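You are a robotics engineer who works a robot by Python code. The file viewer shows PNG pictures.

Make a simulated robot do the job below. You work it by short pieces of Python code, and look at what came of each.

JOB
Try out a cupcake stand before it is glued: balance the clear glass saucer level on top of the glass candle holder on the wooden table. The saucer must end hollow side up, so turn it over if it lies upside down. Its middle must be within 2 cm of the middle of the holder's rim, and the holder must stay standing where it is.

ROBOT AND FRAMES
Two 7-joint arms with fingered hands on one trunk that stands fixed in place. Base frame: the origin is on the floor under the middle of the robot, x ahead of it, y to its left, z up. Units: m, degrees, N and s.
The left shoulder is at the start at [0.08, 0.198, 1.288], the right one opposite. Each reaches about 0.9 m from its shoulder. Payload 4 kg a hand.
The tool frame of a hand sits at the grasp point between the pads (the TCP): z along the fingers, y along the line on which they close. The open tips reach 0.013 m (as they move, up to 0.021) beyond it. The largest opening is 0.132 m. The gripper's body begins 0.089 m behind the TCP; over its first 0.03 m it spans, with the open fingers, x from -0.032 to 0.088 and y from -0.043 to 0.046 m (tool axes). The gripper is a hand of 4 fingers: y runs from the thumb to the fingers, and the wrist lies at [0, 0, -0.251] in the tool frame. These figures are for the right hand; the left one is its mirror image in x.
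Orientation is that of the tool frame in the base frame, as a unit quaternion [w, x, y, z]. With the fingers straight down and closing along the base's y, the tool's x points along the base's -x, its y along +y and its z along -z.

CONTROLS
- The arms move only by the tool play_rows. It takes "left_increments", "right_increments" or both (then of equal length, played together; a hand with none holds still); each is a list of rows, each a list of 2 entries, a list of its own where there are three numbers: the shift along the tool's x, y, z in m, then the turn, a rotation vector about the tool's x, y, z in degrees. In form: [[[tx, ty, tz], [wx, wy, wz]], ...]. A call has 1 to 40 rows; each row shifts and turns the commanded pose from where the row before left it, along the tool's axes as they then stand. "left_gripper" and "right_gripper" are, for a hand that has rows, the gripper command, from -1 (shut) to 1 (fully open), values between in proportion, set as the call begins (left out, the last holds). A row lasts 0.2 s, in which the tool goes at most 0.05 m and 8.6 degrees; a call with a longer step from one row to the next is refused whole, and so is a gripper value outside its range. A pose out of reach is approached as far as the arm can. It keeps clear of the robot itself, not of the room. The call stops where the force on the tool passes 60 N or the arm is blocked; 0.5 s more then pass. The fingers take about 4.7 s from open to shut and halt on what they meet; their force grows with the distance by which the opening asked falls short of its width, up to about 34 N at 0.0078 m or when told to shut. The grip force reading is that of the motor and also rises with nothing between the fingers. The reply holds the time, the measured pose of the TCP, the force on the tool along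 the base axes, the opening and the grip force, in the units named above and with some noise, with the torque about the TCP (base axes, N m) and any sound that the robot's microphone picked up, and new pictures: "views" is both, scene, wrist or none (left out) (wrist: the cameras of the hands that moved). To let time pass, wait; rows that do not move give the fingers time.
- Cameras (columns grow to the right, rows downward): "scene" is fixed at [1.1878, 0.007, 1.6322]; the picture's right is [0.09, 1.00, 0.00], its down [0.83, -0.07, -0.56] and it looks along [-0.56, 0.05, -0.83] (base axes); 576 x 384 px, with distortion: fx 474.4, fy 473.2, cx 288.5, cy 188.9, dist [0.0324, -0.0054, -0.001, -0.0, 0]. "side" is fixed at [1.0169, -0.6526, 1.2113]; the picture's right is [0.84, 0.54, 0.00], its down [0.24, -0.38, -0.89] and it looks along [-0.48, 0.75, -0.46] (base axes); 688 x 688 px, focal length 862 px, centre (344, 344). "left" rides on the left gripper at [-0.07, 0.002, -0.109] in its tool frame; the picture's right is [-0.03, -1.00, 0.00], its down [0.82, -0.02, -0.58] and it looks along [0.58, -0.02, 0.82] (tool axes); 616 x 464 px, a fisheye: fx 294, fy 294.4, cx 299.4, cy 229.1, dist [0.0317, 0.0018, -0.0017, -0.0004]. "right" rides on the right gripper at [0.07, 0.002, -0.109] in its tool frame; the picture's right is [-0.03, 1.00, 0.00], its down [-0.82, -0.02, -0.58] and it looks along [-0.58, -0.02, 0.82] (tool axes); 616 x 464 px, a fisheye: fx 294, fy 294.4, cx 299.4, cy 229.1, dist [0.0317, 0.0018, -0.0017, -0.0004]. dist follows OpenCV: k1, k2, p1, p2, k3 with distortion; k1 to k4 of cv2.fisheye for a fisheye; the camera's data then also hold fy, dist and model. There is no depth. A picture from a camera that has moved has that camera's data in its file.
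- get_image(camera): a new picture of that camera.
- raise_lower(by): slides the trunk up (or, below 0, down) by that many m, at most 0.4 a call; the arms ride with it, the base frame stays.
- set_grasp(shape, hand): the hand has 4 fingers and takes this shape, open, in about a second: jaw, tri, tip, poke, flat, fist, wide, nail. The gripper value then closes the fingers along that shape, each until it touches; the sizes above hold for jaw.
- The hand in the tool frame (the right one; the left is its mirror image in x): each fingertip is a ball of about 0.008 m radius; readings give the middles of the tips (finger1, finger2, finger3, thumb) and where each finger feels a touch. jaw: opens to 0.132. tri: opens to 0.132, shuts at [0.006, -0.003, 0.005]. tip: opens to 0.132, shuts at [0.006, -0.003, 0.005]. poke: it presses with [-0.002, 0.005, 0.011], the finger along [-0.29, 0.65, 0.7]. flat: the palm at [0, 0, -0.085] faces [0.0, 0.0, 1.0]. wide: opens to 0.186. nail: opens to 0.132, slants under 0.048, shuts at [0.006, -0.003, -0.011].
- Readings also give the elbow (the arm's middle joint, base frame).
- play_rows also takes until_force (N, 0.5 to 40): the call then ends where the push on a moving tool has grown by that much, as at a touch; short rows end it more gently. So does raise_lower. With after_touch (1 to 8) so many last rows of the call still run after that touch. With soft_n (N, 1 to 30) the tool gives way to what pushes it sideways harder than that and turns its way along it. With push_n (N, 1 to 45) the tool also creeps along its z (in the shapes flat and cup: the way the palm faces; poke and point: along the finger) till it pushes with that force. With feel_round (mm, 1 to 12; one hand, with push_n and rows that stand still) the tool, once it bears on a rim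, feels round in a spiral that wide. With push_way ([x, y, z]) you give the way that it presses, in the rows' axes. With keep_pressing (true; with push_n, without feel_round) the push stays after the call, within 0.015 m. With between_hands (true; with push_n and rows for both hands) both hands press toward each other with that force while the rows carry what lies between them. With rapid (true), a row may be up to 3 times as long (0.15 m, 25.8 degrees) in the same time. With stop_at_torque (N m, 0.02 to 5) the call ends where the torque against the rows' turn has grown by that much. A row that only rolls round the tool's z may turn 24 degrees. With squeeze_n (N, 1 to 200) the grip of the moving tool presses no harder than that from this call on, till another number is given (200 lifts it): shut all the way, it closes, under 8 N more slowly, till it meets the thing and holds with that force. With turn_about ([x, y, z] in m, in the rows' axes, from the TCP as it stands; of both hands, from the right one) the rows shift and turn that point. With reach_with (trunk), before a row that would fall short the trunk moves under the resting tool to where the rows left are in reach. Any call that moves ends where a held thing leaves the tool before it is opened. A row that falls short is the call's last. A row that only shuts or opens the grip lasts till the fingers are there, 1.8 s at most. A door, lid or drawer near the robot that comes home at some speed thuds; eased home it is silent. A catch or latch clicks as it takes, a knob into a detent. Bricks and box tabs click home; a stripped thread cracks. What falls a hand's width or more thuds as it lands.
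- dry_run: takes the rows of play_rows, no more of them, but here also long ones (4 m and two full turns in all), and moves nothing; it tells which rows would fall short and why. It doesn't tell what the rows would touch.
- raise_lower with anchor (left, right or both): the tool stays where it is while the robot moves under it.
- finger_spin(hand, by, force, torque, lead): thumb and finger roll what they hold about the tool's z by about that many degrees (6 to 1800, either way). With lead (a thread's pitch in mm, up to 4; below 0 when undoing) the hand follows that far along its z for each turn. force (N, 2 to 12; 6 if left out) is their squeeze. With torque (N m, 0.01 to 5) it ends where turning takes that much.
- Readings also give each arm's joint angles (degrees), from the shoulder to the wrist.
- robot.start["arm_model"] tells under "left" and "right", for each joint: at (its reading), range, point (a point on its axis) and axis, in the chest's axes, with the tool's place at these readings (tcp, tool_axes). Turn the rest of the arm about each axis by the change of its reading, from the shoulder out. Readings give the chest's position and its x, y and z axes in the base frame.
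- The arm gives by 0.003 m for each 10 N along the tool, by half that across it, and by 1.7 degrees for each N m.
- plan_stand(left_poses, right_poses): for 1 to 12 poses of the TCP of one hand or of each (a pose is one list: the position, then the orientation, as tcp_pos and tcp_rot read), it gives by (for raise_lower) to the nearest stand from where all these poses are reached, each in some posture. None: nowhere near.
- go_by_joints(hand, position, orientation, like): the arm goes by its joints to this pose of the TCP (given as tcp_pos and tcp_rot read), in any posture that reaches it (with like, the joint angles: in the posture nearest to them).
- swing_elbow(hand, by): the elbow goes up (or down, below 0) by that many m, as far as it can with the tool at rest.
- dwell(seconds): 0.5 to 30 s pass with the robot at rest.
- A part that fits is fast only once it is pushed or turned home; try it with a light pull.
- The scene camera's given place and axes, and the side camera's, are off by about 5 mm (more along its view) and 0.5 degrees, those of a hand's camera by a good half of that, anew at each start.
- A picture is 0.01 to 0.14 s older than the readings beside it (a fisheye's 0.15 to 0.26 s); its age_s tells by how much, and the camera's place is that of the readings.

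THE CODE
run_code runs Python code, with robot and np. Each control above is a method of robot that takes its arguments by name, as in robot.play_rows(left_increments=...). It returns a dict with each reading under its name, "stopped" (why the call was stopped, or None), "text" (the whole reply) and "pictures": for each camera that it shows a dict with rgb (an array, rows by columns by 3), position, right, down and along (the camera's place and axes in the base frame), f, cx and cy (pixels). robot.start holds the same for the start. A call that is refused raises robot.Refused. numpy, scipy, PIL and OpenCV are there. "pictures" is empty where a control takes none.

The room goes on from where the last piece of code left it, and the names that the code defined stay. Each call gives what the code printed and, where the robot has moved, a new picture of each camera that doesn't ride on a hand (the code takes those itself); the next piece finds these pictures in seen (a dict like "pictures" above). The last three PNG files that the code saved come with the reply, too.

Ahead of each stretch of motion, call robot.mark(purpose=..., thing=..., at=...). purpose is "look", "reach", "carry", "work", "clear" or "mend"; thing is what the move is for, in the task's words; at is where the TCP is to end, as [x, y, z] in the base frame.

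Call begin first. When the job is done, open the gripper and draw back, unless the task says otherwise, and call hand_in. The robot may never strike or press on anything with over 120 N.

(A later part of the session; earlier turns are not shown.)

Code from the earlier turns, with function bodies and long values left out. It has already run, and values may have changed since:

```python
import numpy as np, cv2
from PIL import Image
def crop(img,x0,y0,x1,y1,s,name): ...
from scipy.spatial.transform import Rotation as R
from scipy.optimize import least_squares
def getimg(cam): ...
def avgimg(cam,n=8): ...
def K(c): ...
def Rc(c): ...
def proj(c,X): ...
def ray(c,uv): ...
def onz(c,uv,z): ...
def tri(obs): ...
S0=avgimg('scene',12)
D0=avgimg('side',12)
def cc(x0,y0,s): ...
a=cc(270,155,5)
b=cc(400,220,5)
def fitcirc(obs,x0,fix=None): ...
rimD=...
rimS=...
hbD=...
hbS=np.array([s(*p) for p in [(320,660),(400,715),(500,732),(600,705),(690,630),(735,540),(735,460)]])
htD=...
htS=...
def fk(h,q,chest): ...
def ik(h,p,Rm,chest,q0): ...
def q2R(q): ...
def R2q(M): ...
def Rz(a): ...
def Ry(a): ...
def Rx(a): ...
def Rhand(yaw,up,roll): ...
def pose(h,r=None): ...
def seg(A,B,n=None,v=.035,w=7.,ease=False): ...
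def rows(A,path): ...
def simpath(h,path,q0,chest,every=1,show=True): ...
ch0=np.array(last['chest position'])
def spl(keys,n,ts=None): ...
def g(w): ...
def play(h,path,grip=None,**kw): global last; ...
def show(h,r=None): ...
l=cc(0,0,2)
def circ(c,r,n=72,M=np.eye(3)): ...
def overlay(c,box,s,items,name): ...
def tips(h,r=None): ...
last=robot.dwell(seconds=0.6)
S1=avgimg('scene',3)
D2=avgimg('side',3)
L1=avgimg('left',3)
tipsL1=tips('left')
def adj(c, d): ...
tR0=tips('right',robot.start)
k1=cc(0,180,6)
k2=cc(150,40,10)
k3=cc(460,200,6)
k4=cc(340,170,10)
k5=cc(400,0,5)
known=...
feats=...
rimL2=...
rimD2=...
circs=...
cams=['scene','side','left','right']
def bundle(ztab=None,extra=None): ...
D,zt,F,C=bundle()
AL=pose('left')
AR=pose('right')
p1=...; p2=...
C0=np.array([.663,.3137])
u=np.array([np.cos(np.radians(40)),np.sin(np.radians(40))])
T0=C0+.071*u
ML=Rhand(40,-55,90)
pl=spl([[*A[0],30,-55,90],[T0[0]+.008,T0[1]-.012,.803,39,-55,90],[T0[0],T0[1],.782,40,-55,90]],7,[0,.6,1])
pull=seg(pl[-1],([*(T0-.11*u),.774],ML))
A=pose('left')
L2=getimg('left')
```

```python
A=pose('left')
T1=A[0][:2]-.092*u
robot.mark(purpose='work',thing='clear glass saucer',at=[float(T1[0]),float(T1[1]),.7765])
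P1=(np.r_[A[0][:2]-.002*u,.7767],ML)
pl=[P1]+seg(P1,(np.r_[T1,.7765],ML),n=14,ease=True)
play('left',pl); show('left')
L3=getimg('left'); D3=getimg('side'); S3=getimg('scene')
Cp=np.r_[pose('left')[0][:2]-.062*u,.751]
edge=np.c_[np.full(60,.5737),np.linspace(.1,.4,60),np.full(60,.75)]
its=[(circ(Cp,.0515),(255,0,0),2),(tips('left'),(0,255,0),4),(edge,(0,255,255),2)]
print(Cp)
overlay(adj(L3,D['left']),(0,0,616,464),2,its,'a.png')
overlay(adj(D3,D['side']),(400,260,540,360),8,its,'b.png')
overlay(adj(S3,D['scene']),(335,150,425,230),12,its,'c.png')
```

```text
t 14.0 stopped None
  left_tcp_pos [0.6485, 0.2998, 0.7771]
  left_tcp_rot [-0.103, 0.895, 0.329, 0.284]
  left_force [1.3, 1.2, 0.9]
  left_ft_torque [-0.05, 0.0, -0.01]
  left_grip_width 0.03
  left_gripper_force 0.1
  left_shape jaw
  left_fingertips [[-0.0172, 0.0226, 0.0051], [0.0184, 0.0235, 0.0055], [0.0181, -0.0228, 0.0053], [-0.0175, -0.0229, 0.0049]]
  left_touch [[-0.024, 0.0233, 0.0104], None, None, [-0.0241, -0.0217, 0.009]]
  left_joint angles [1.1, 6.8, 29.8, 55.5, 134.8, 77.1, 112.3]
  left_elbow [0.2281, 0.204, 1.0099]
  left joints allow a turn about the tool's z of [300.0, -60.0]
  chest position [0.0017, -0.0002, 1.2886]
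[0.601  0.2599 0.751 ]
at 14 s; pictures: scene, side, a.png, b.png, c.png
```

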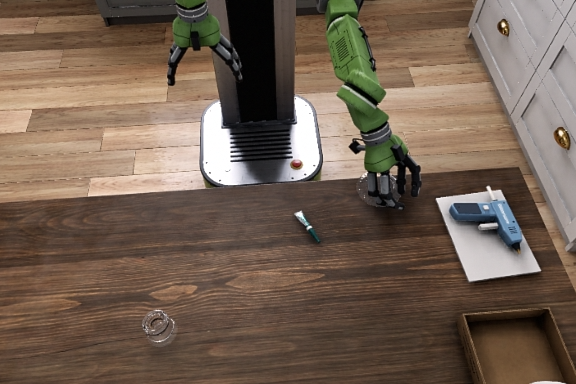

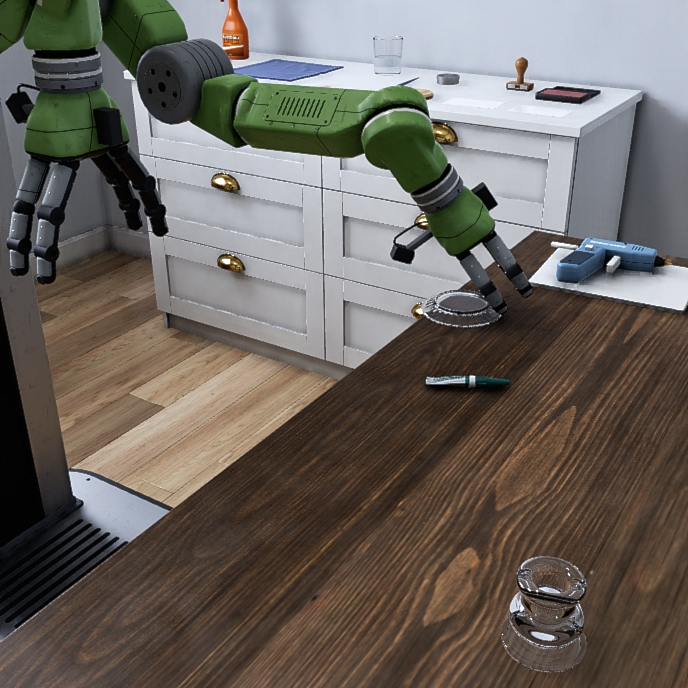

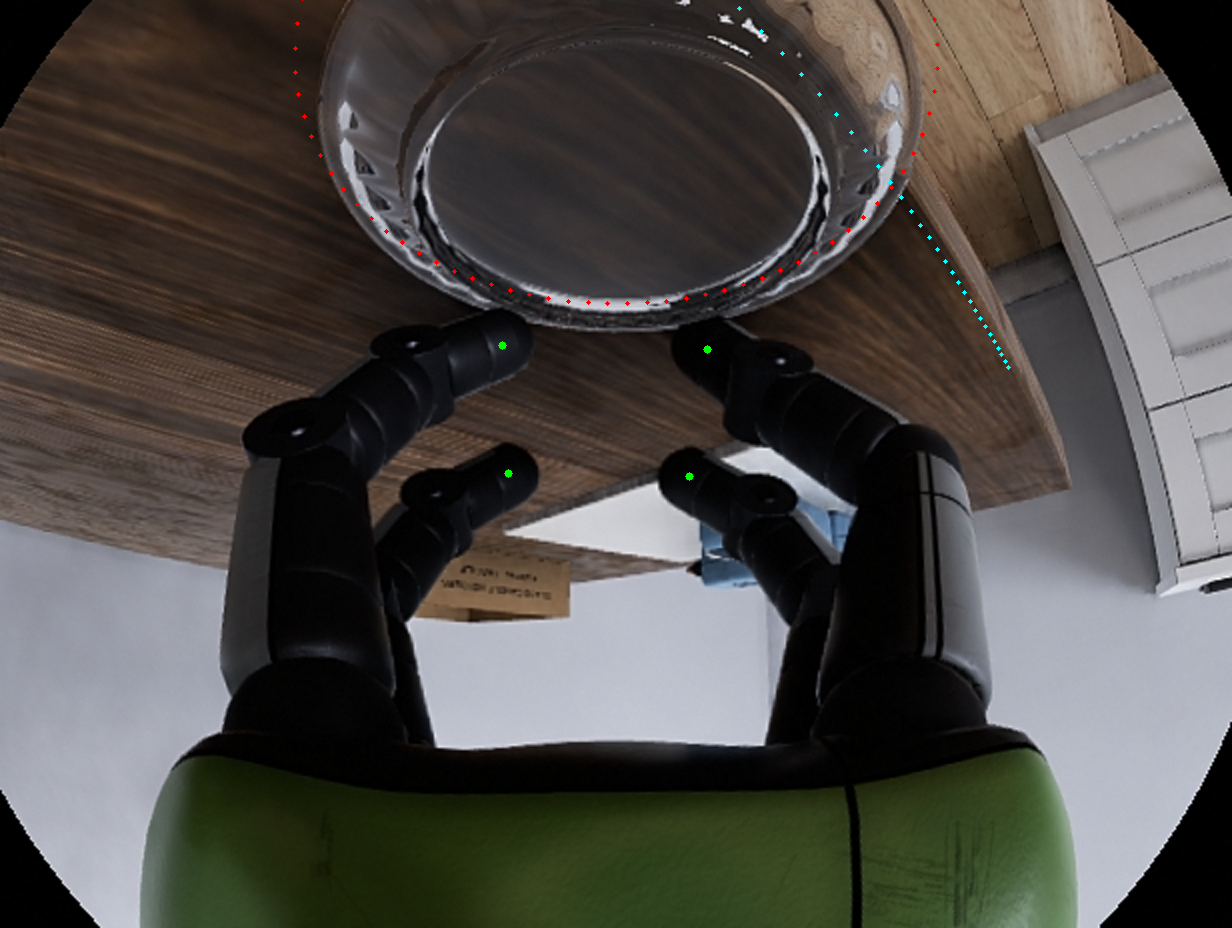

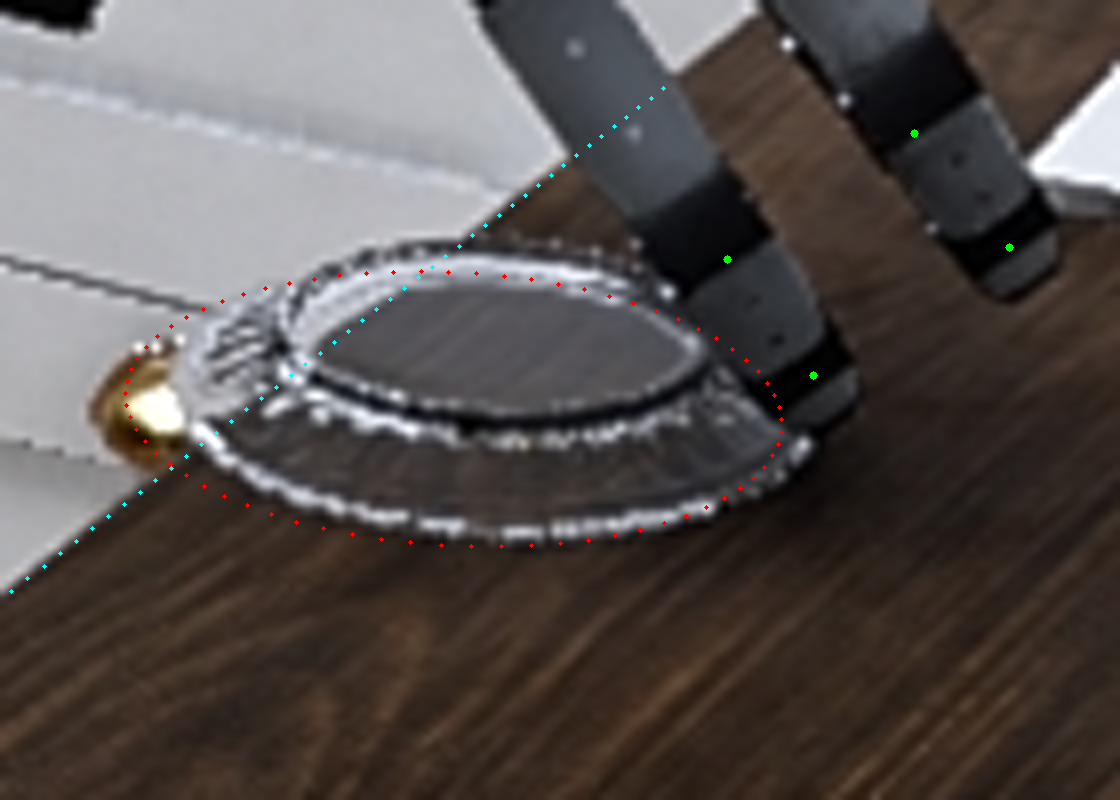

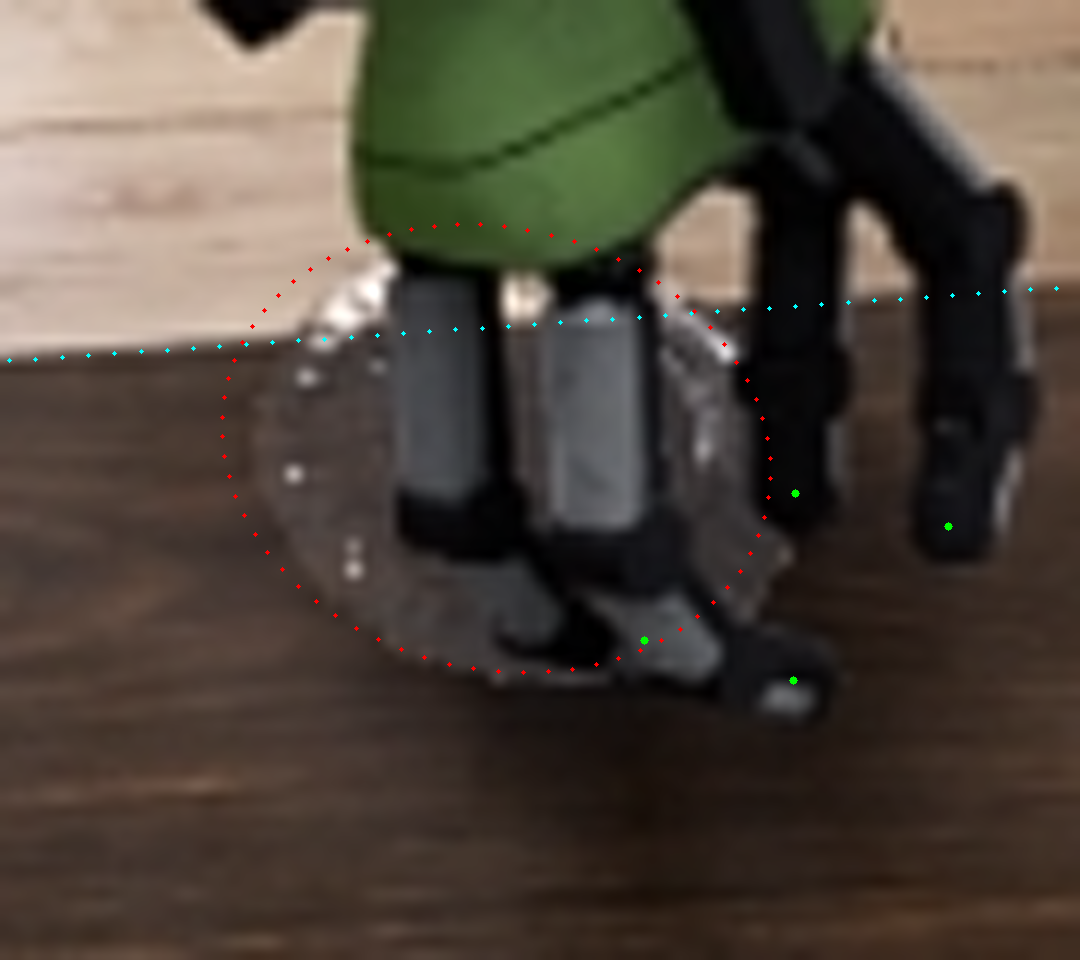

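```python
def fit3(obs,x0,r=.0515,tilt0=(0,0)):
    def res(p):
        n=R.from_rotvec([p[3],p[4],0]).apply([0,0,1]); o=[]
        for c,uv in obs:
            v=ray(c,uv); t=((p[:3]-c['position'])@n)/(v@n); X=c['position']+v*t[:,None]
            rad=X-p[:3]; dr=np.linalg.norm(rad,axis=1); e=rad/dr[:,None]; tg=np.cross(n,e)
            m=np.cross(v,tg); m/=np.linalg.norm(m,axis=1)[:,None]
            o+=list((dr-r)*np.abs((m*e).sum(1)))
        return np.array(o)
    s=least_squares(res,np.r_[x0,np.radians(tilt0)],x_scale=.01)
    return s.x[:3],np.degrees(s.x[3:]),np.sqrt(np.mean(s.fun**2))
rl=np.array([l(*p) for p in [(345,3),(322,70),(320,140),(345,210),(400,270),(470,305),(600,332),(750,310),(830,275),(895,210),(922,130),(918,60),(897,3)]])
k=cc(400,260,8); rd=np.array([k(*p) for p in [(170,385),(195,440),(260,490),(350,525),(450,543),(560,547),(670,532),(760,497),(812,448),(190,335)]])
k=cc(335,150,12); rs=np.array([k(*p) for p in [(252,420),(265,510),(320,595),(400,655),(500,684),(600,684),(760,610),(793,550),(275,345)]])
obs=[(adj(L3,D['left']),rl),(adj(D3,D['side']),rd),(adj(S3,D['scene']),rs)]
print(fit3(obs,Cp)); print(fit3(obs[:1],Cp)); print(fit3(obs[1:],Cp)); print(fit3([(L3,rl)],Cp))
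for o in obs: print(fitcirc([o],[.6,.26,.751,.05],{2:.751}))
eL=np.array([l(*p) for p in [(922,152),(985,262),(1045,400),(1071,488)]])
print(onz(adj(L3,D['left']),eL,.75),onz(L3,eL,.75))
rl2=np.array([l(*p) for p in [(257,3),(262,70),(295,150),(360,222),(450,272),(600,297),(750,278),(850,228),(920,155),(953,75),(961,3)]])
print(fit3([(adj(L2,D['left']),rl2)],C['s1'][:3]),fit3([(L2,rl2)],C['s1'][:3]))
L3b=getimg('left')
overlay(adj(L3b,D['left']),(0,0,616,464),2,its,'a.png')
```

```text
(array([0.6065, 0.265 , 0.7527]), array([ 2.5529, -0.3923]), np.float64(0.0006755855286674744))
(array([0.607 , 0.2669, 0.7533]), array([-0.3602, -0.4748]), np.float64(0.0003026295868499636))
(array([0.6055, 0.2652, 0.7519]), array([1.7931, 0.7739]), np.float64(0.00045259674470010333))
(array([0.61  , 0.2708, 0.7501]), array([-0.4746, -0.5853]), np.float64(0.0003026295814196295))
(array([0.6088, 0.2681, 0.751 , 0.0531]), np.float64(0.0009))
(array([0.6063, 0.2634, 0.751 , 0.0512]), np.float64(0.0014))
(array([0.6046, 0.2654, 0.751 , 0.0521]), np.float64(0.0006))
[[0.5653 0.3001 0.75  ]
 [0.5656 0.3405 0.75  ]
 [0.5672 0.4382 0.75  ]
 [0.572  0.5953 0.75  ]] [[0.5679 0.3006 0.75  ]
 [0.5682 0.3391 0.75  ]
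 [0.5697 0.4322 0.75  ]
 [0.5743 0.5807 0.75  ]]
(array([0.6655, 0.3129, 0.7544]), array([-0.6149,  0.0006]), np.float64(0.0002047606909608654)) (array([0.6685, 0.3168, 0.7512]), array([-0.73  , -0.1089]), np.float64(0.00020476068597576126))
at 14 s; pictures: a.png
```

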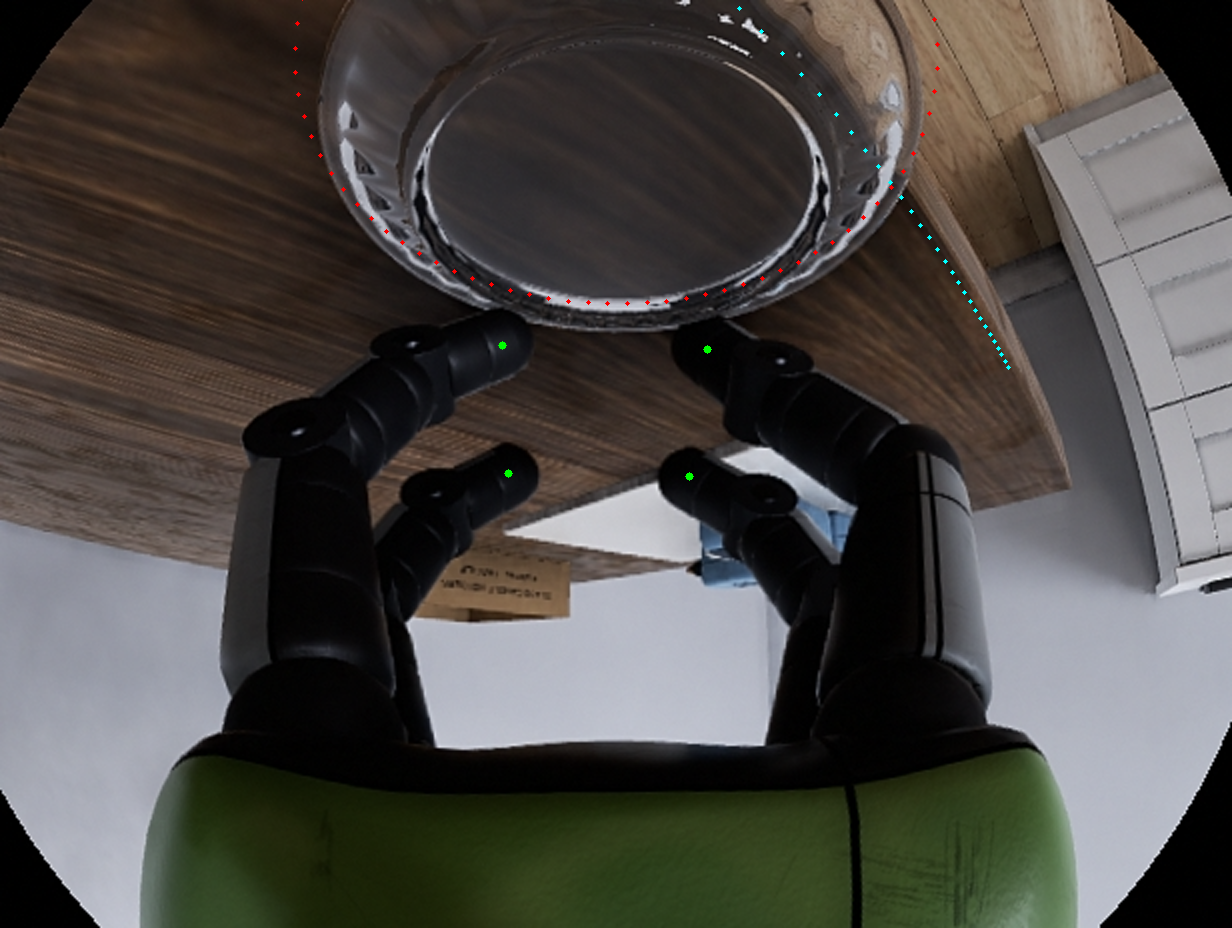

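```python
cmd={'left':(np.r_[T1,.7765],ML),'right':pose('right',robot.start)}
def play2(paths,grips={},**kw):
    global last
    a={h+'_increments':rows(cmd[h],p) for h,p in paths.items()}
    for h,v in grips.items(): a[h+'_gripper']=v
    last=robot.play_rows(**a,**kw)
    for h,p in paths.items():
        cmd[h]=pose(h) if last['stopped'] else (np.array(p[-1][0]),p[-1][1])
    return last
def dry(paths):
    t=robot.dry_run(**{h+'_increments':rows(cmd[h],p) for h,p in paths.items()})['text']
    return '\n'.join(x for x in t.split('\n') if 'fingertips at' not in x)
T2=T1-.021*u
robot.mark(purpose='work',thing='clear glass saucer',at=[float(T2[0]),float(T2[1]),.7765])
pl=seg(cmd['left'],(np.r_[T2,.7765],ML),n=5,ease=True); pl+=[pl[-1]]
play2({'left':pl}); show('left')
L4=getimg('left'); D4=getimg('side'); S4=getimg('scene')
Cp=np.r_[pose('left')[0][:2]-.0545*u,.752]
its=[(circ(Cp,.0515),(255,0,0),2),(tips('left'),(0,255,0),4),(edge,(0,255,255),2)]
print(Cp)
overlay(adj(L4,D['left']),(0,0,616,464),2,its,'a.png')
overlay(adj(D4,D['side']),(390,260,530,360),8,its,'b.png')
overlay(adj(S4,D['scene']),(335,150,425,230),12,its,'c.png')
```

```text
t 15.3 stopped None
  left_tcp_pos [0.6313, 0.2858, 0.7778]
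  left_tcp_rot [-0.103, 0.895, 0.329, 0.282]
  left_force [1.1, 0.8, 2.1]
  left_ft_torque [-0.01, -0.04, 0.04]
  left_grip_width 0.0312
  left_gripper_force 0.0
  left_shape jaw
  left_fingertips [[-0.0172, 0.0226, 0.0051], [0.0184, 0.0235, 0.0055], [0.0181, -0.0228, 0.0053], [-0.0188, -0.0239, 0.0045]]
  left_touch [[-0.0245, 0.0229, 0.0111], None, None, [-0.0252, -0.0212, 0.0093]]
  left_joint angles [-0.7, 2.7, 31.6, 59.0, 133.4, 79.4, 112.7]
  left_elbow [0.2114, 0.1978, 1.0029]
  left joints allow a turn about the tool's z of [300.0, -60.0]
  chest position [0.0016, -0.0003, 1.2886]
[0.5896 0.2508 0.752 ]
at 15 s; pictures: scene, side, a.png, b.png, c.png
```

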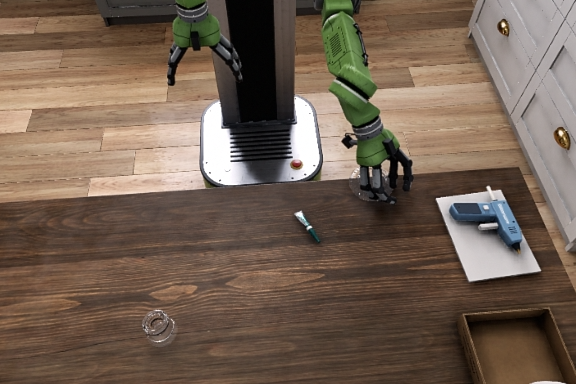

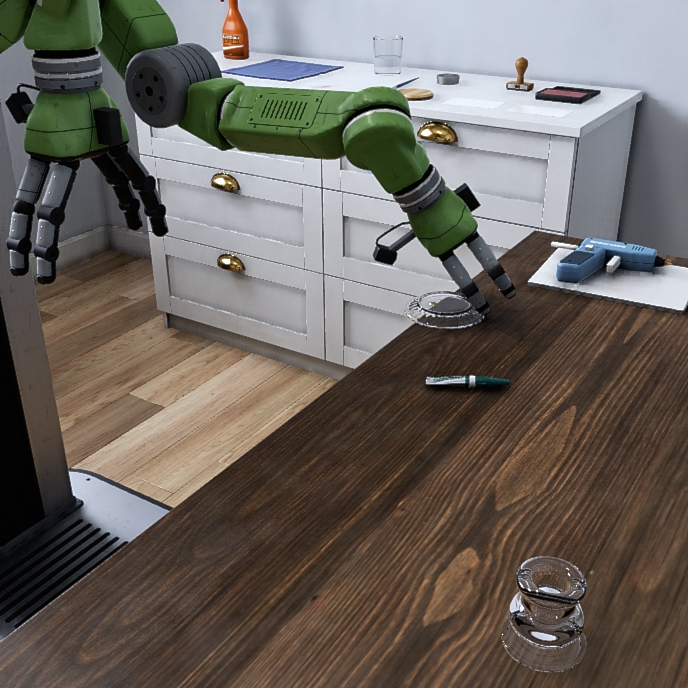

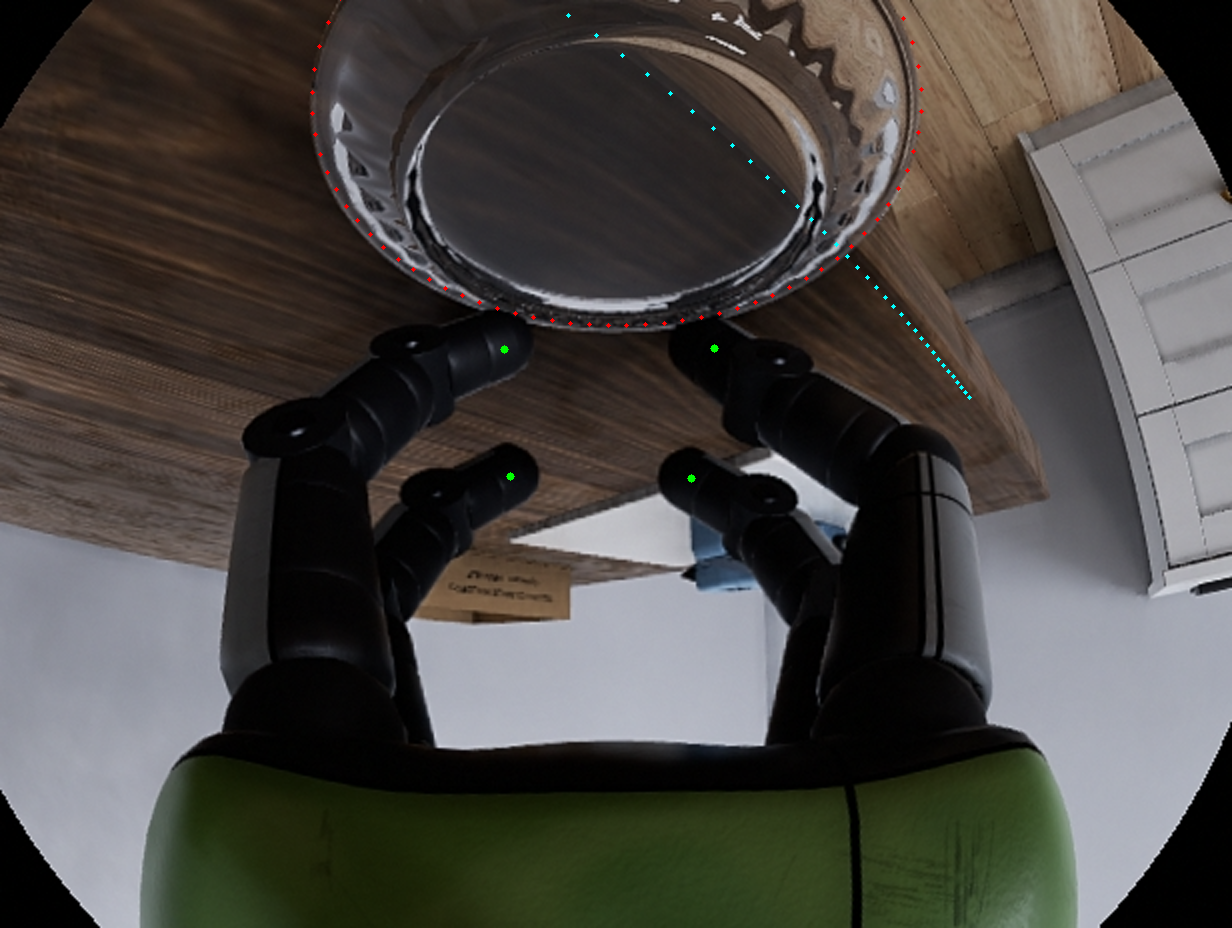

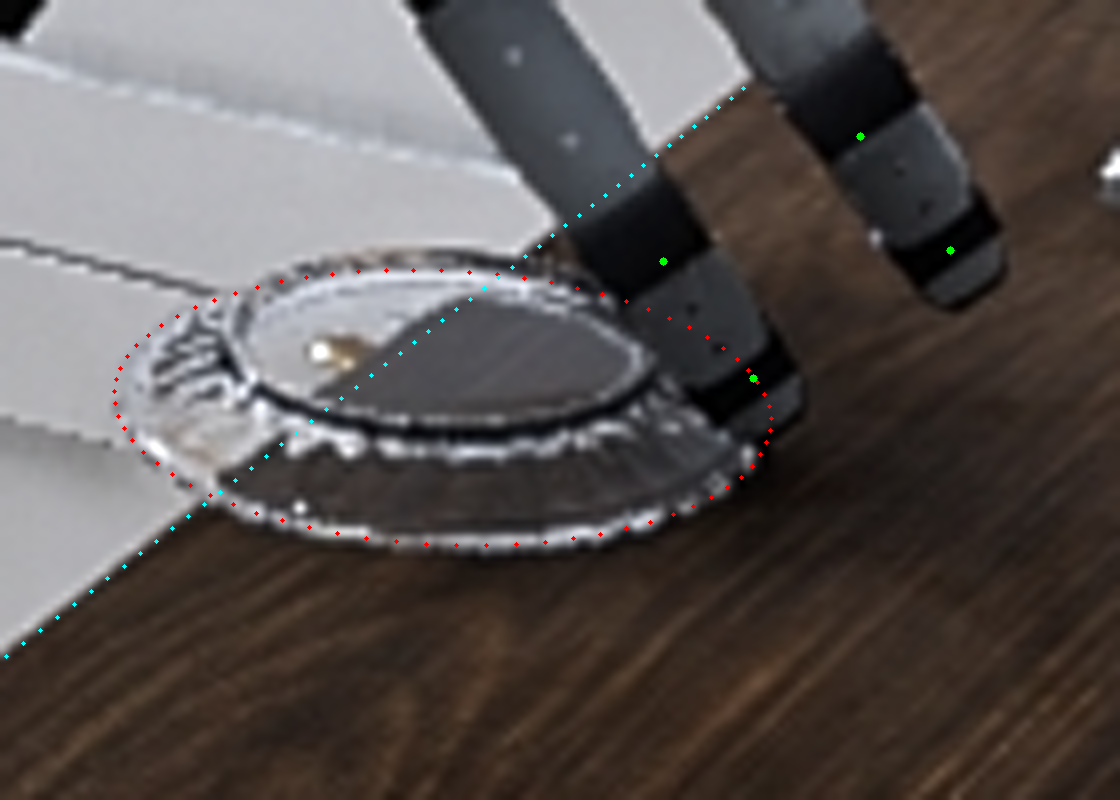

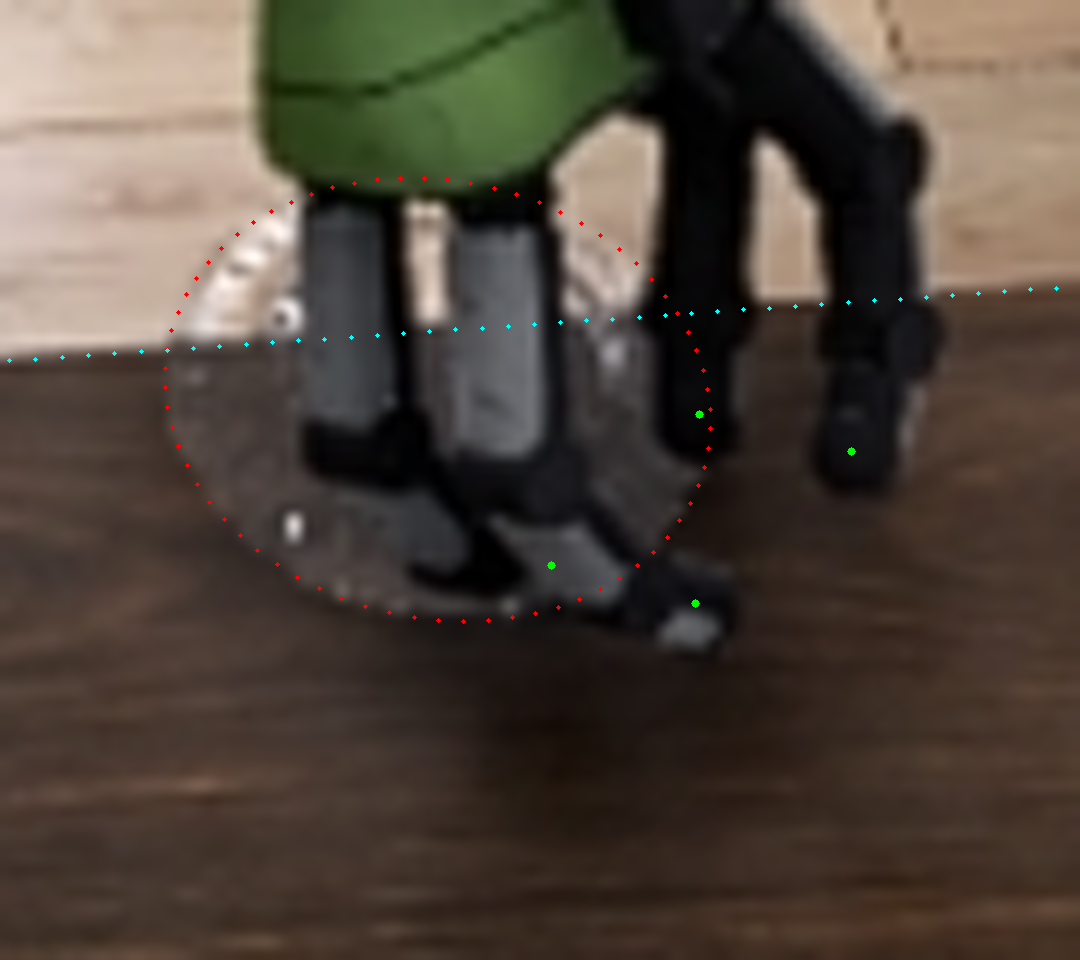

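```python
dz=.32
AL=cmd['left']; AR=cmd['right']
print('dresser',onz(adj(S0,D['scene']),[(510,118),(470,35),(570,252)],0))
N=30
pl=spl([[*AL[0],40,-55,90],[*(AL[0][:2]+.005*u),.790,40,-55,90],[.625,.33,.85,42,-56,90],[.50,.50,.92,50,-58,90],[.40,.58,.94,55,-60,90]],18,[0,2/18,5/18,12/18,1]); pl+=[pl[-1]]*(N-len(pl))
pr=[AR]*4+spl([[*AR[0],0,-90,-90],[.43,.04,.96,-6,-32,-135],[.49,.251,.735+dz,0,30,-180]],N-4)
for h,p_ in (('left',pl),('right',pr)):
    rr=np.array(rows(cmd[h],p_)); print(h,np.linalg.norm(rr[:,0],axis=1).max(),np.linalg.norm(rr[:,1],axis=1).max())
print(dry({'left':pl,'right':pr}))
pr2=pr+[(np.array([.55,.251,.752+dz]),Rhand(0,33,-180))]
print(dry({'left':pl+[pl[-1]],'right':pr2}))
```

```text
dresser [[-0.225   1.16    0.    ]
 [-0.8212  1.1521  0.    ]
 [ 0.4634  1.1476  0.    ]]
left 0.03650833337979539 1.2975458162218034
right 0.02116916691961818 5.919019844790076
every row is in reach
every row is in reach
at 15 s; pictures: scene, side
```

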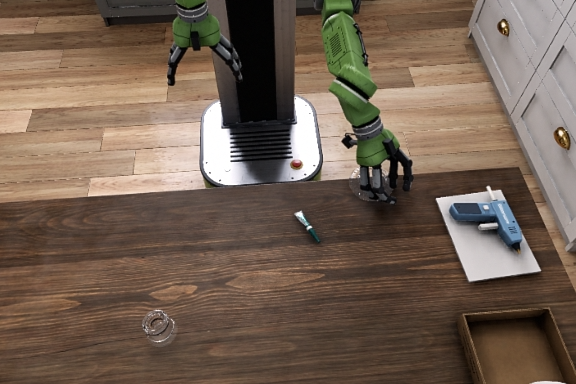

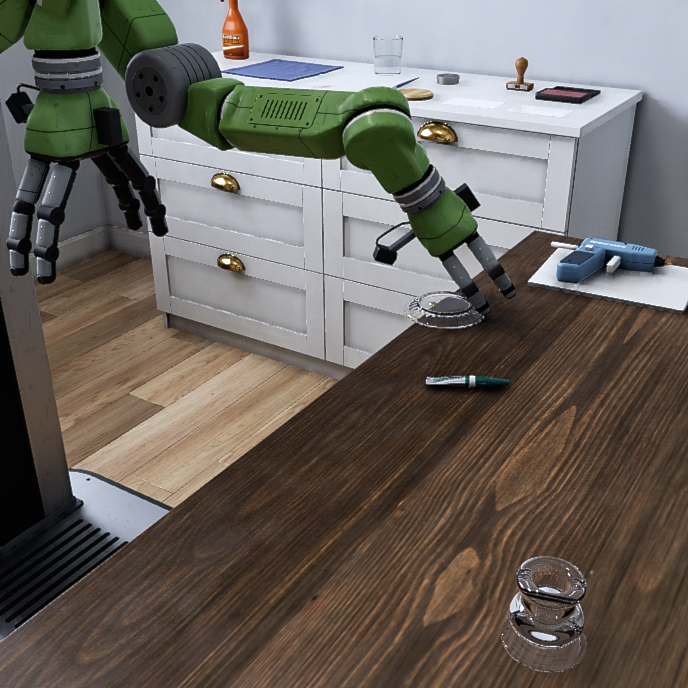

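```python
robot.mark(purpose='clear',thing='clear glass saucer',at=[.40,.58,.94])
play2({'left':pl[:4]}); print(last['stopped'],last['left_force'])
robot.mark(purpose='reach',thing='clear glass saucer',at=[.547,.251,.753])
play2({'left':pl[4:],'right':pr[4:]},{'right':g(.022)}); show('left'); show('right')
if not last['stopped']:
    last=robot.raise_lower(by=-.24); show('right'); show('left')
    R1=getimg('right'); D5=getimg('side'); S5=getimg('scene')
    its=[(circ(Cp,.0515),(255,0,0),2),(tips('right'),(0,255,0),4),(edge,(0,255,255),2)]
    overlay(R1,(0,0,616,464),2,its,'a.png')
    overlay(adj(D5,D['side']),(390,260,530,360),8,its,'b.png')
    overlay(adj(S5,D['scene']),(335,130,425,210),12,its,'c.png')
```

```text
None [-0.4, -0.1, 0.1]
t 22.4 stopped None
  left_tcp_pos [0.3995, 0.5781, 0.94]
  left_tcp_rot [-0.12, 0.855, 0.448, 0.232]
  left_force [0.1, -0.6, 0.1]
  left_ft_torque [-0.01, 0.0, 0.02]
  left_grip_width 0.0292
  left_gripper_force 0.0
  left_shape jaw
  left_fingertips [[-0.0172, 0.0226, 0.0051], [0.0184, 0.0235, 0.0055], [0.0181, -0.0228, 0.0053], [-0.0189, -0.0236, 0.0058]]
  left_joint angles [48.3, -17.9, 60.2, 79.4, 140.3, 111.6, 59.7]
  left_elbow [0.1405, 0.2646, 1.0301]
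  left joints allow a turn about the tool's z of [240.0, -120.0]
  chest position [0.0024, 0.0022, 1.2888]
t 22.4 stopped None
  right_tcp_pos [0.489, 0.2516, 1.055]
  right_tcp_rot [-0.612, 0.353, -0.354, 0.613]
  right_force [0.1, -0.6, 0.1]
  right_ft_torque [0.0, 0.02, 0.0]
  right_grip_width 0.0228
  right_gripper_force 0.0
  right_shape jaw
  right_fingertips [[0.0186, 0.0192, 0.0046], [-0.0186, 0.0191, 0.0056], [-0.0177, -0.0197, 0.005], [0.017, -0.0185, 0.0043]]
  right_joint angles [-66.9, 21.5, 16.9, 40.7, 28.0, 91.1, 84.7]
  right_elbow [0.1545, -0.0205, 1.0228]
  right joints allow a turn about the tool's z of [80.0, -260.0]
  chest position [0.0024, 0.0022, 1.2888]
t 26.1 stopped None
  right_tcp_pos [0.4906, 0.2505, 0.8144]
  right_tcp_rot [-0.612, 0.353, -0.354, 0.613]
  right_force [-0.4, 0.0, -0.1]
  right_ft_torque [-0.04, 0.0, 0.01]
  right_grip_width 0.0228
  right_gripper_force 0.0
  right_shape jaw
  right_fingertips [[0.0186, 0.0192, 0.0046], [-0.0186, 0.0191, 0.0056], [-0.0177, -0.0197, 0.005], [0.017, -0.0185, 0.0043]]
  right_joint angles [-66.8, 22.1, 15.8, 41.1, 28.1, 91.0, 84.8]
  right_elbow [0.1598, -0.0173, 0.784]
  chest position [0.0011, 0.0023, 1.0514]
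t 26.1 stopped None
  left_tcp_pos [0.3983, 0.577, 0.7008]
  left_tcp_rot [-0.12, 0.856, 0.447, 0.23]
  left_force [-0.1, -1.0, 0.1]
  left_ft_torque [0.01, -0.01, 0.03]
  left_grip_width 0.0292
  left_gripper_force 0.1
  left_shape jaw
  left_fingertips [[-0.0172, 0.0226, 0.0051], [0.0184, 0.0235, 0.0055], [0.0181, -0.0228, 0.0053], [-0.0189, -0.0236, 0.0058]]
  left_joint angles [48.4, -17.9, 60.5, 79.0, 140.3, 111.5, 59.6]
  left_elbow [0.1413, 0.2631, 0.7931]
  chest position [0.0011, 0.0023, 1.0514]
at 26 s; pictures: scene, side, a.png, b.png, c.png
```

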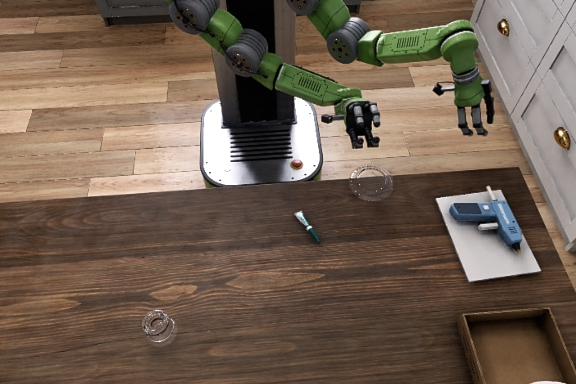

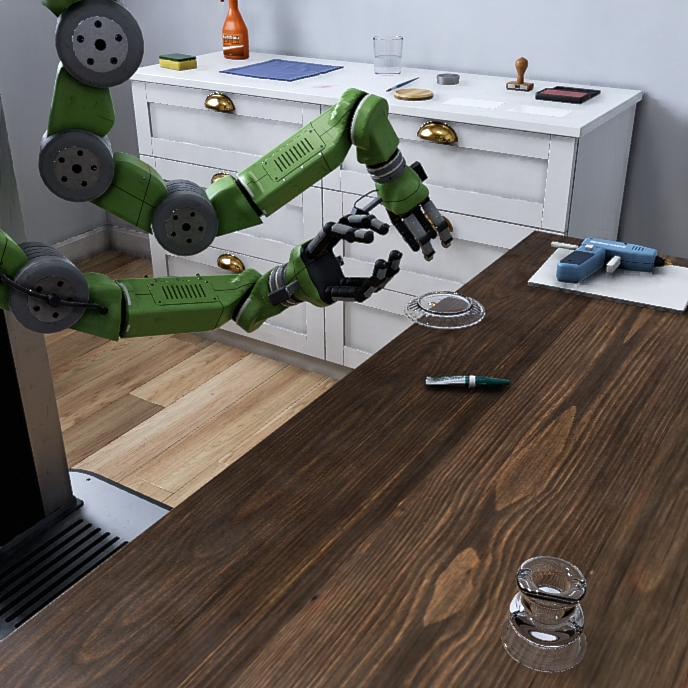

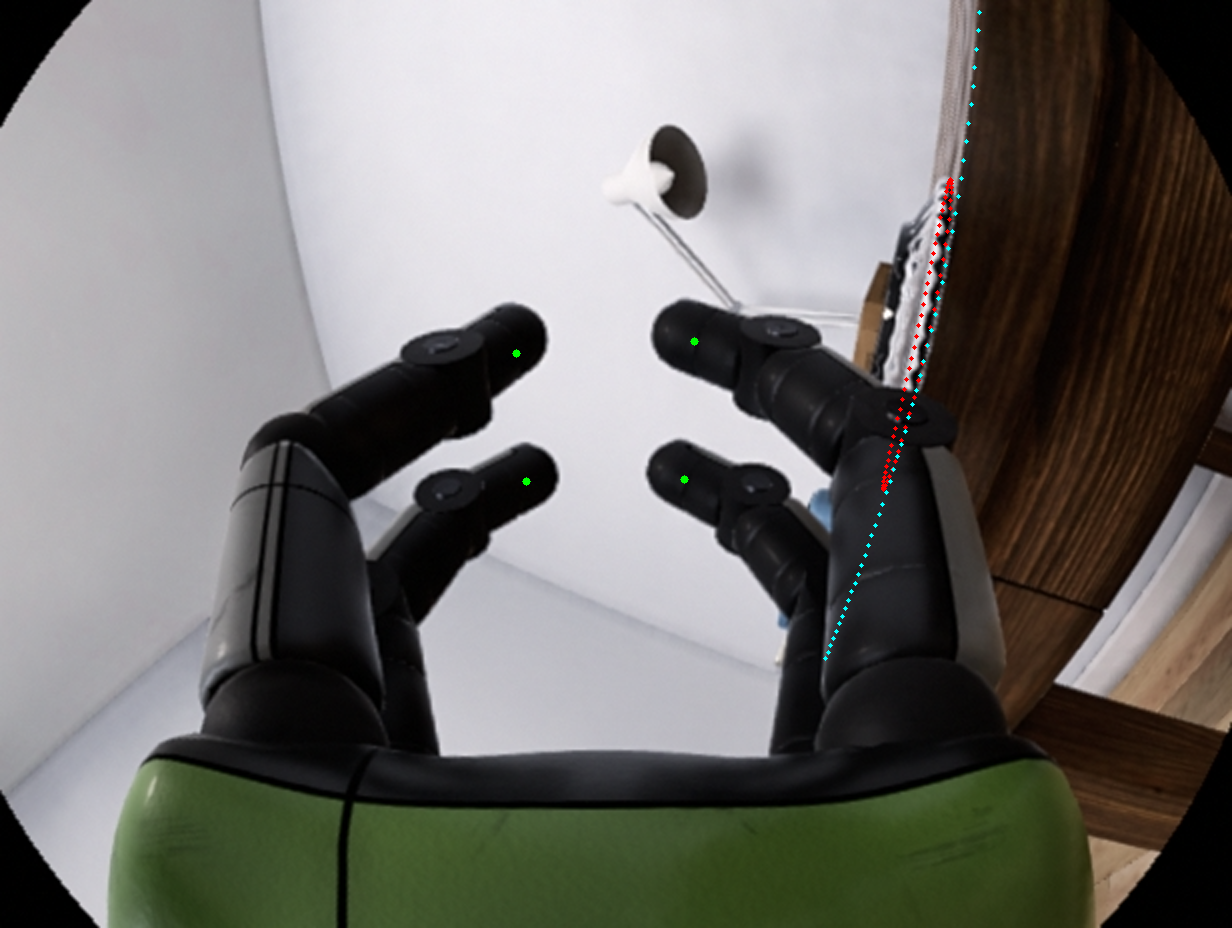

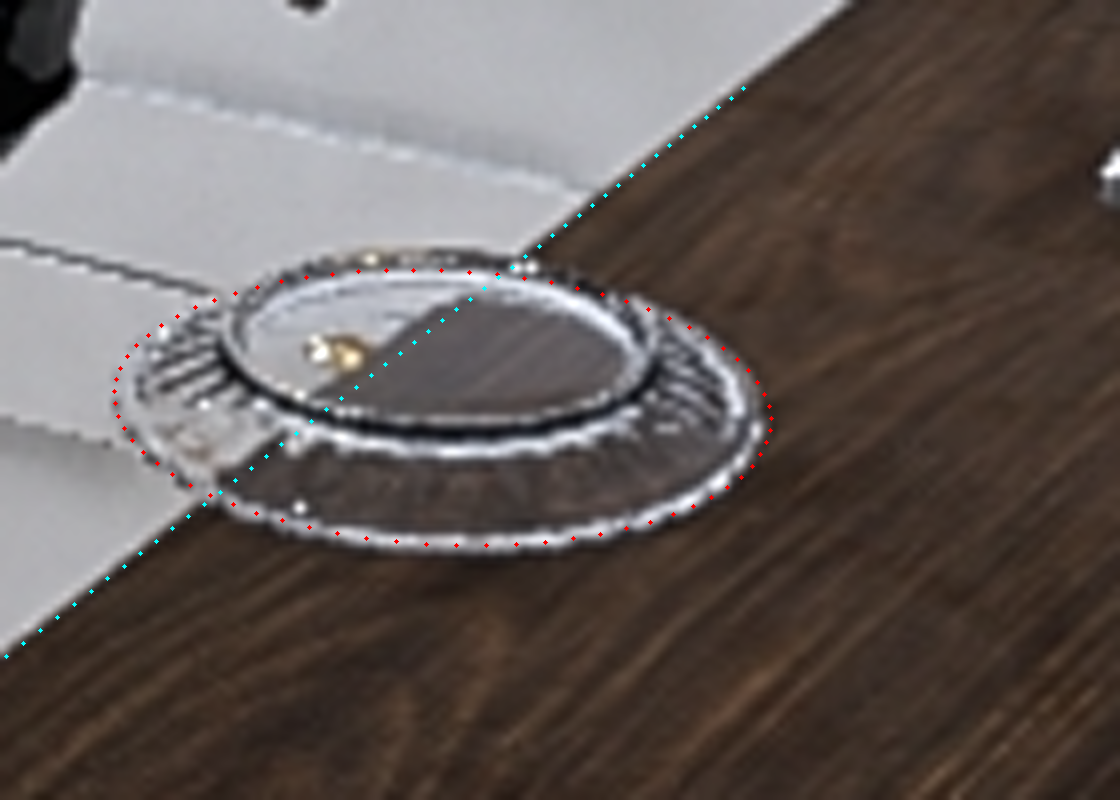

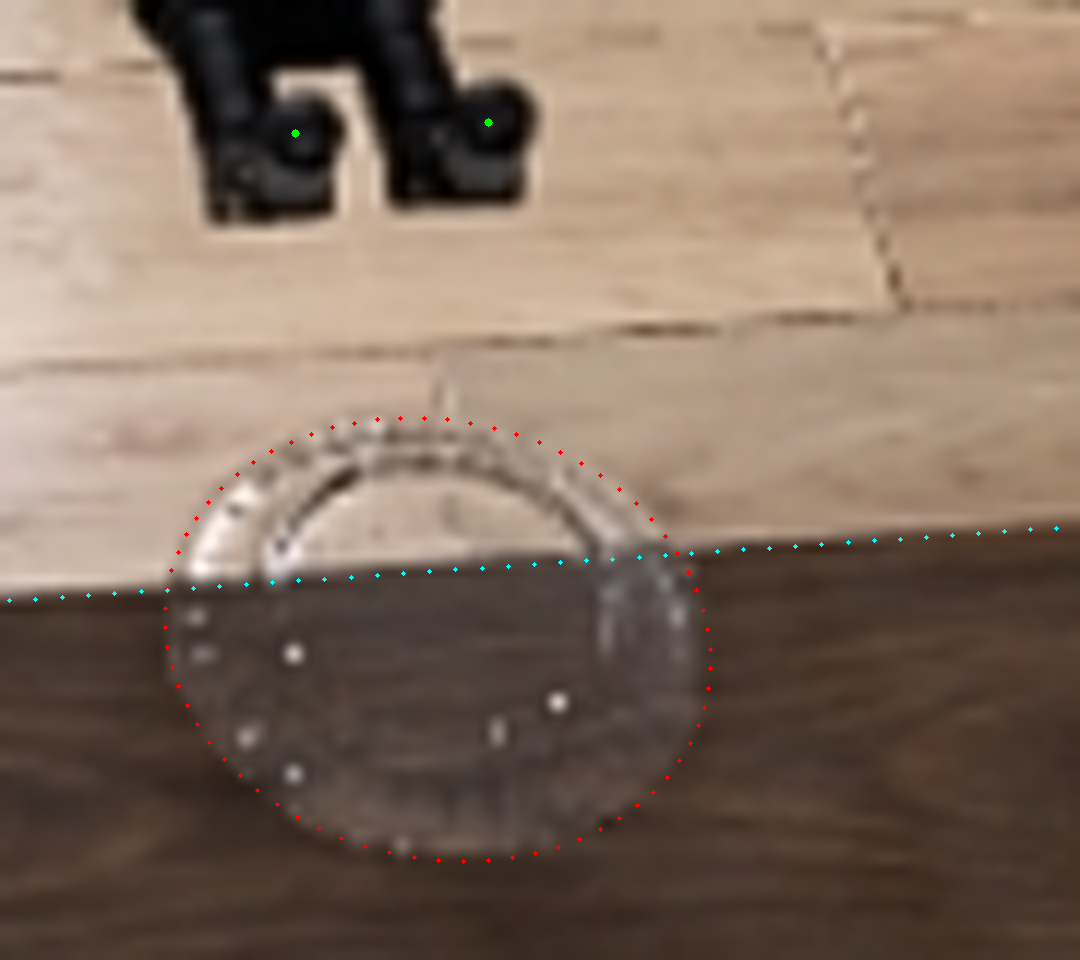

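```python
R1=avgimg('right',6)
def rect(c,O,ex,ey,xr,yr,res,name,grid=.005):
    xs=np.arange(xr[0],xr[1],res); ys=np.arange(yr[1],yr[0],-res)
    X,Y=np.meshgrid(xs,ys); Pw=np.array(O)+X.reshape(-1,1)*ex+Y.reshape(-1,1)*ey
    uv=proj(c,Pw).astype(np.float32)
    im=cv2.remap(c['rgb'],uv[:,0].reshape(X.shape),uv[:,1].reshape(X.shape),cv2.INTER_CUBIC)
    for gx in np.arange(np.ceil(xr[0]/grid),xr[1]/grid)*grid:
        for gy in np.arange(np.ceil(yr[0]/grid),yr[1]/grid)*grid:
            cv2.circle(im,(int((gx-xr[0])/res),int((yr[1]-gy)/res)),2,(255,0,0) if abs(gy)<1e-6 or abs(gx)<1e-6 else (0,255,0),-1)
    Image.fromarray(im).save(name); return im
O=np.array([.5896,.251,.750]); v=O-R1['position']; v[2]=0; v/=np.linalg.norm(v); ex=np.array([v[1],-v[0],0])
print(R1['position'])
rect(R1,O,ex,np.array([0,0,1.]),(-.02,.065),(-.012,.028),.00007,'a.png');
```

```text
[0.3968 0.1815 0.7596]
at 26 s; pictures: a.png
```

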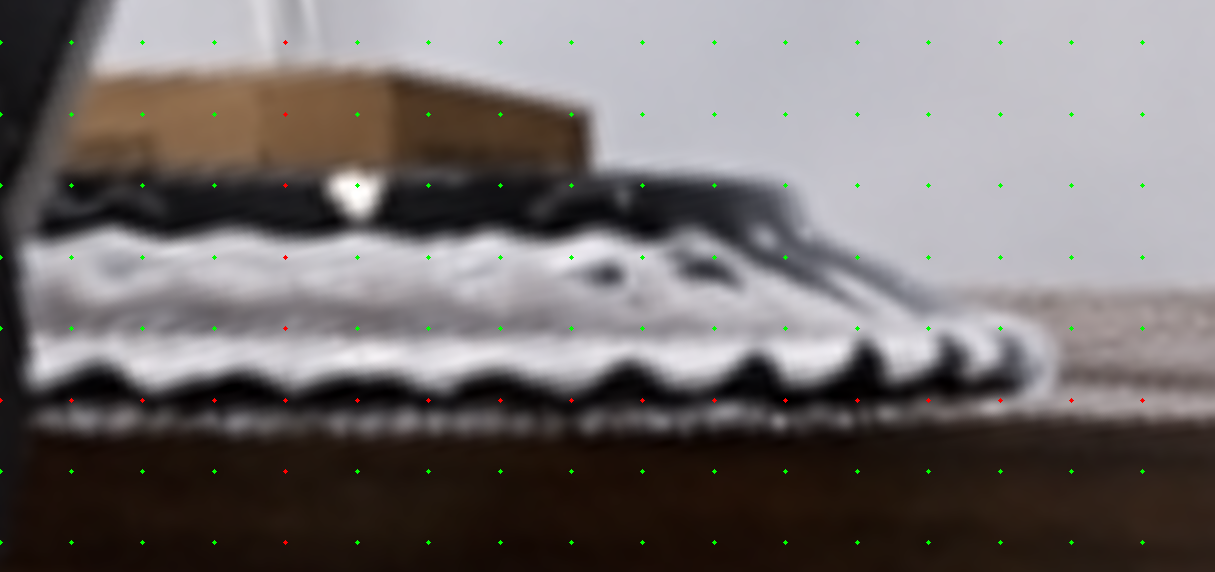

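```python
G=np.array([.548,.251,.7548]); MG=Rhand(0,24,-180)
robot.mark(purpose='reach',thing='clear glass saucer',at=[float(x) for x in G])
last=robot.raise_lower(by=-.08); show('right')
cmd['left']=pose('left'); cmd['right']=pose('right')
D5=getimg('side'); R2=getimg('right')
chk=np.abs(D5['rgb'][300:335,430:490].astype(int)-seen['side']['rgb'][300:335,430:490]).mean(); print('change',chk)
pre=G-.022*MG[:,2]
pr=spl([[*cmd['right'][0],0,30,-180],[*pre,0,24,-180]],5); pr+=[pr[-1]]
print(dry({'right':pr+[(G,MG)]}))
if chk<8:
    play2({'right':pr},{'right':g(.018)}); show('right')
R3=getimg('right'); D5=getimg('side'); S5=getimg('scene')
its=[(circ(Cp,.0515),(255,0,0),2),(tips('right'),(0,255,0),4),(edge,(0,255,255),2)]
overlay(R3,(0,0,616,464),2,its,'a.png')
overlay(adj(D5,D['side']),(360,260,500,360),8,its,'b.png')
overlay(adj(S5,D['scene']),(325,130,415,210),12,its,'c.png')
```

```text
t 27.7 stopped None
  right_tcp_pos [0.4904, 0.2511, 0.7359]
  right_tcp_rot [-0.612, 0.353, -0.354, 0.613]
  right_force [0.0, 0.0, 0.7]
  right_ft_torque [0.0, -0.03, -0.03]
  right_grip_width 0.0228
  right_gripper_force 0.1
  right_shape jaw
  right_fingertips [[0.0186, 0.0192, 0.0046], [-0.0186, 0.0191, 0.0056], [-0.0177, -0.0197, 0.005], [0.017, -0.0185, 0.0043]]
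  right_joint angles [-66.8, 22.1, 15.5, 41.2, 28.0, 91.1, 84.8]
  right_elbow [0.1556, -0.0205, 0.7073]
  chest position [0.001, 0.0014, 0.9716]
change 3.1933333333333334
every row is in reach
t 29.6 stopped None
  right_tcp_pos [0.5267, 0.2499, 0.7458]
  right_tcp_rot [0.593, -0.386, 0.386, -0.592]
  right_force [0.2, 0.5, -0.3]
  right_ft_torque [-0.03, -0.02, -0.04]
  right_grip_width 0.0175
  right_gripper_force 0.1
  right_shape jaw
  right_fingertips [[0.0186, 0.0166, 0.005], [-0.0184, 0.0156, 0.0055], [-0.0182, -0.0174, 0.0049], [0.0183, -0.0176, 0.005]]
  right_joint angles [-64.1, 20.4, 20.3, 44.0, 38.5, 81.5, 83.1]
  right_elbow [0.1637, -0.0229, 0.7099]
  right joints allow a turn about the tool's z of [90.0, -260.0]
  chest position [0.0012, 0.0015, 0.9716]
at 30 s; pictures: scene, side, a.png, b.png, c.png
```

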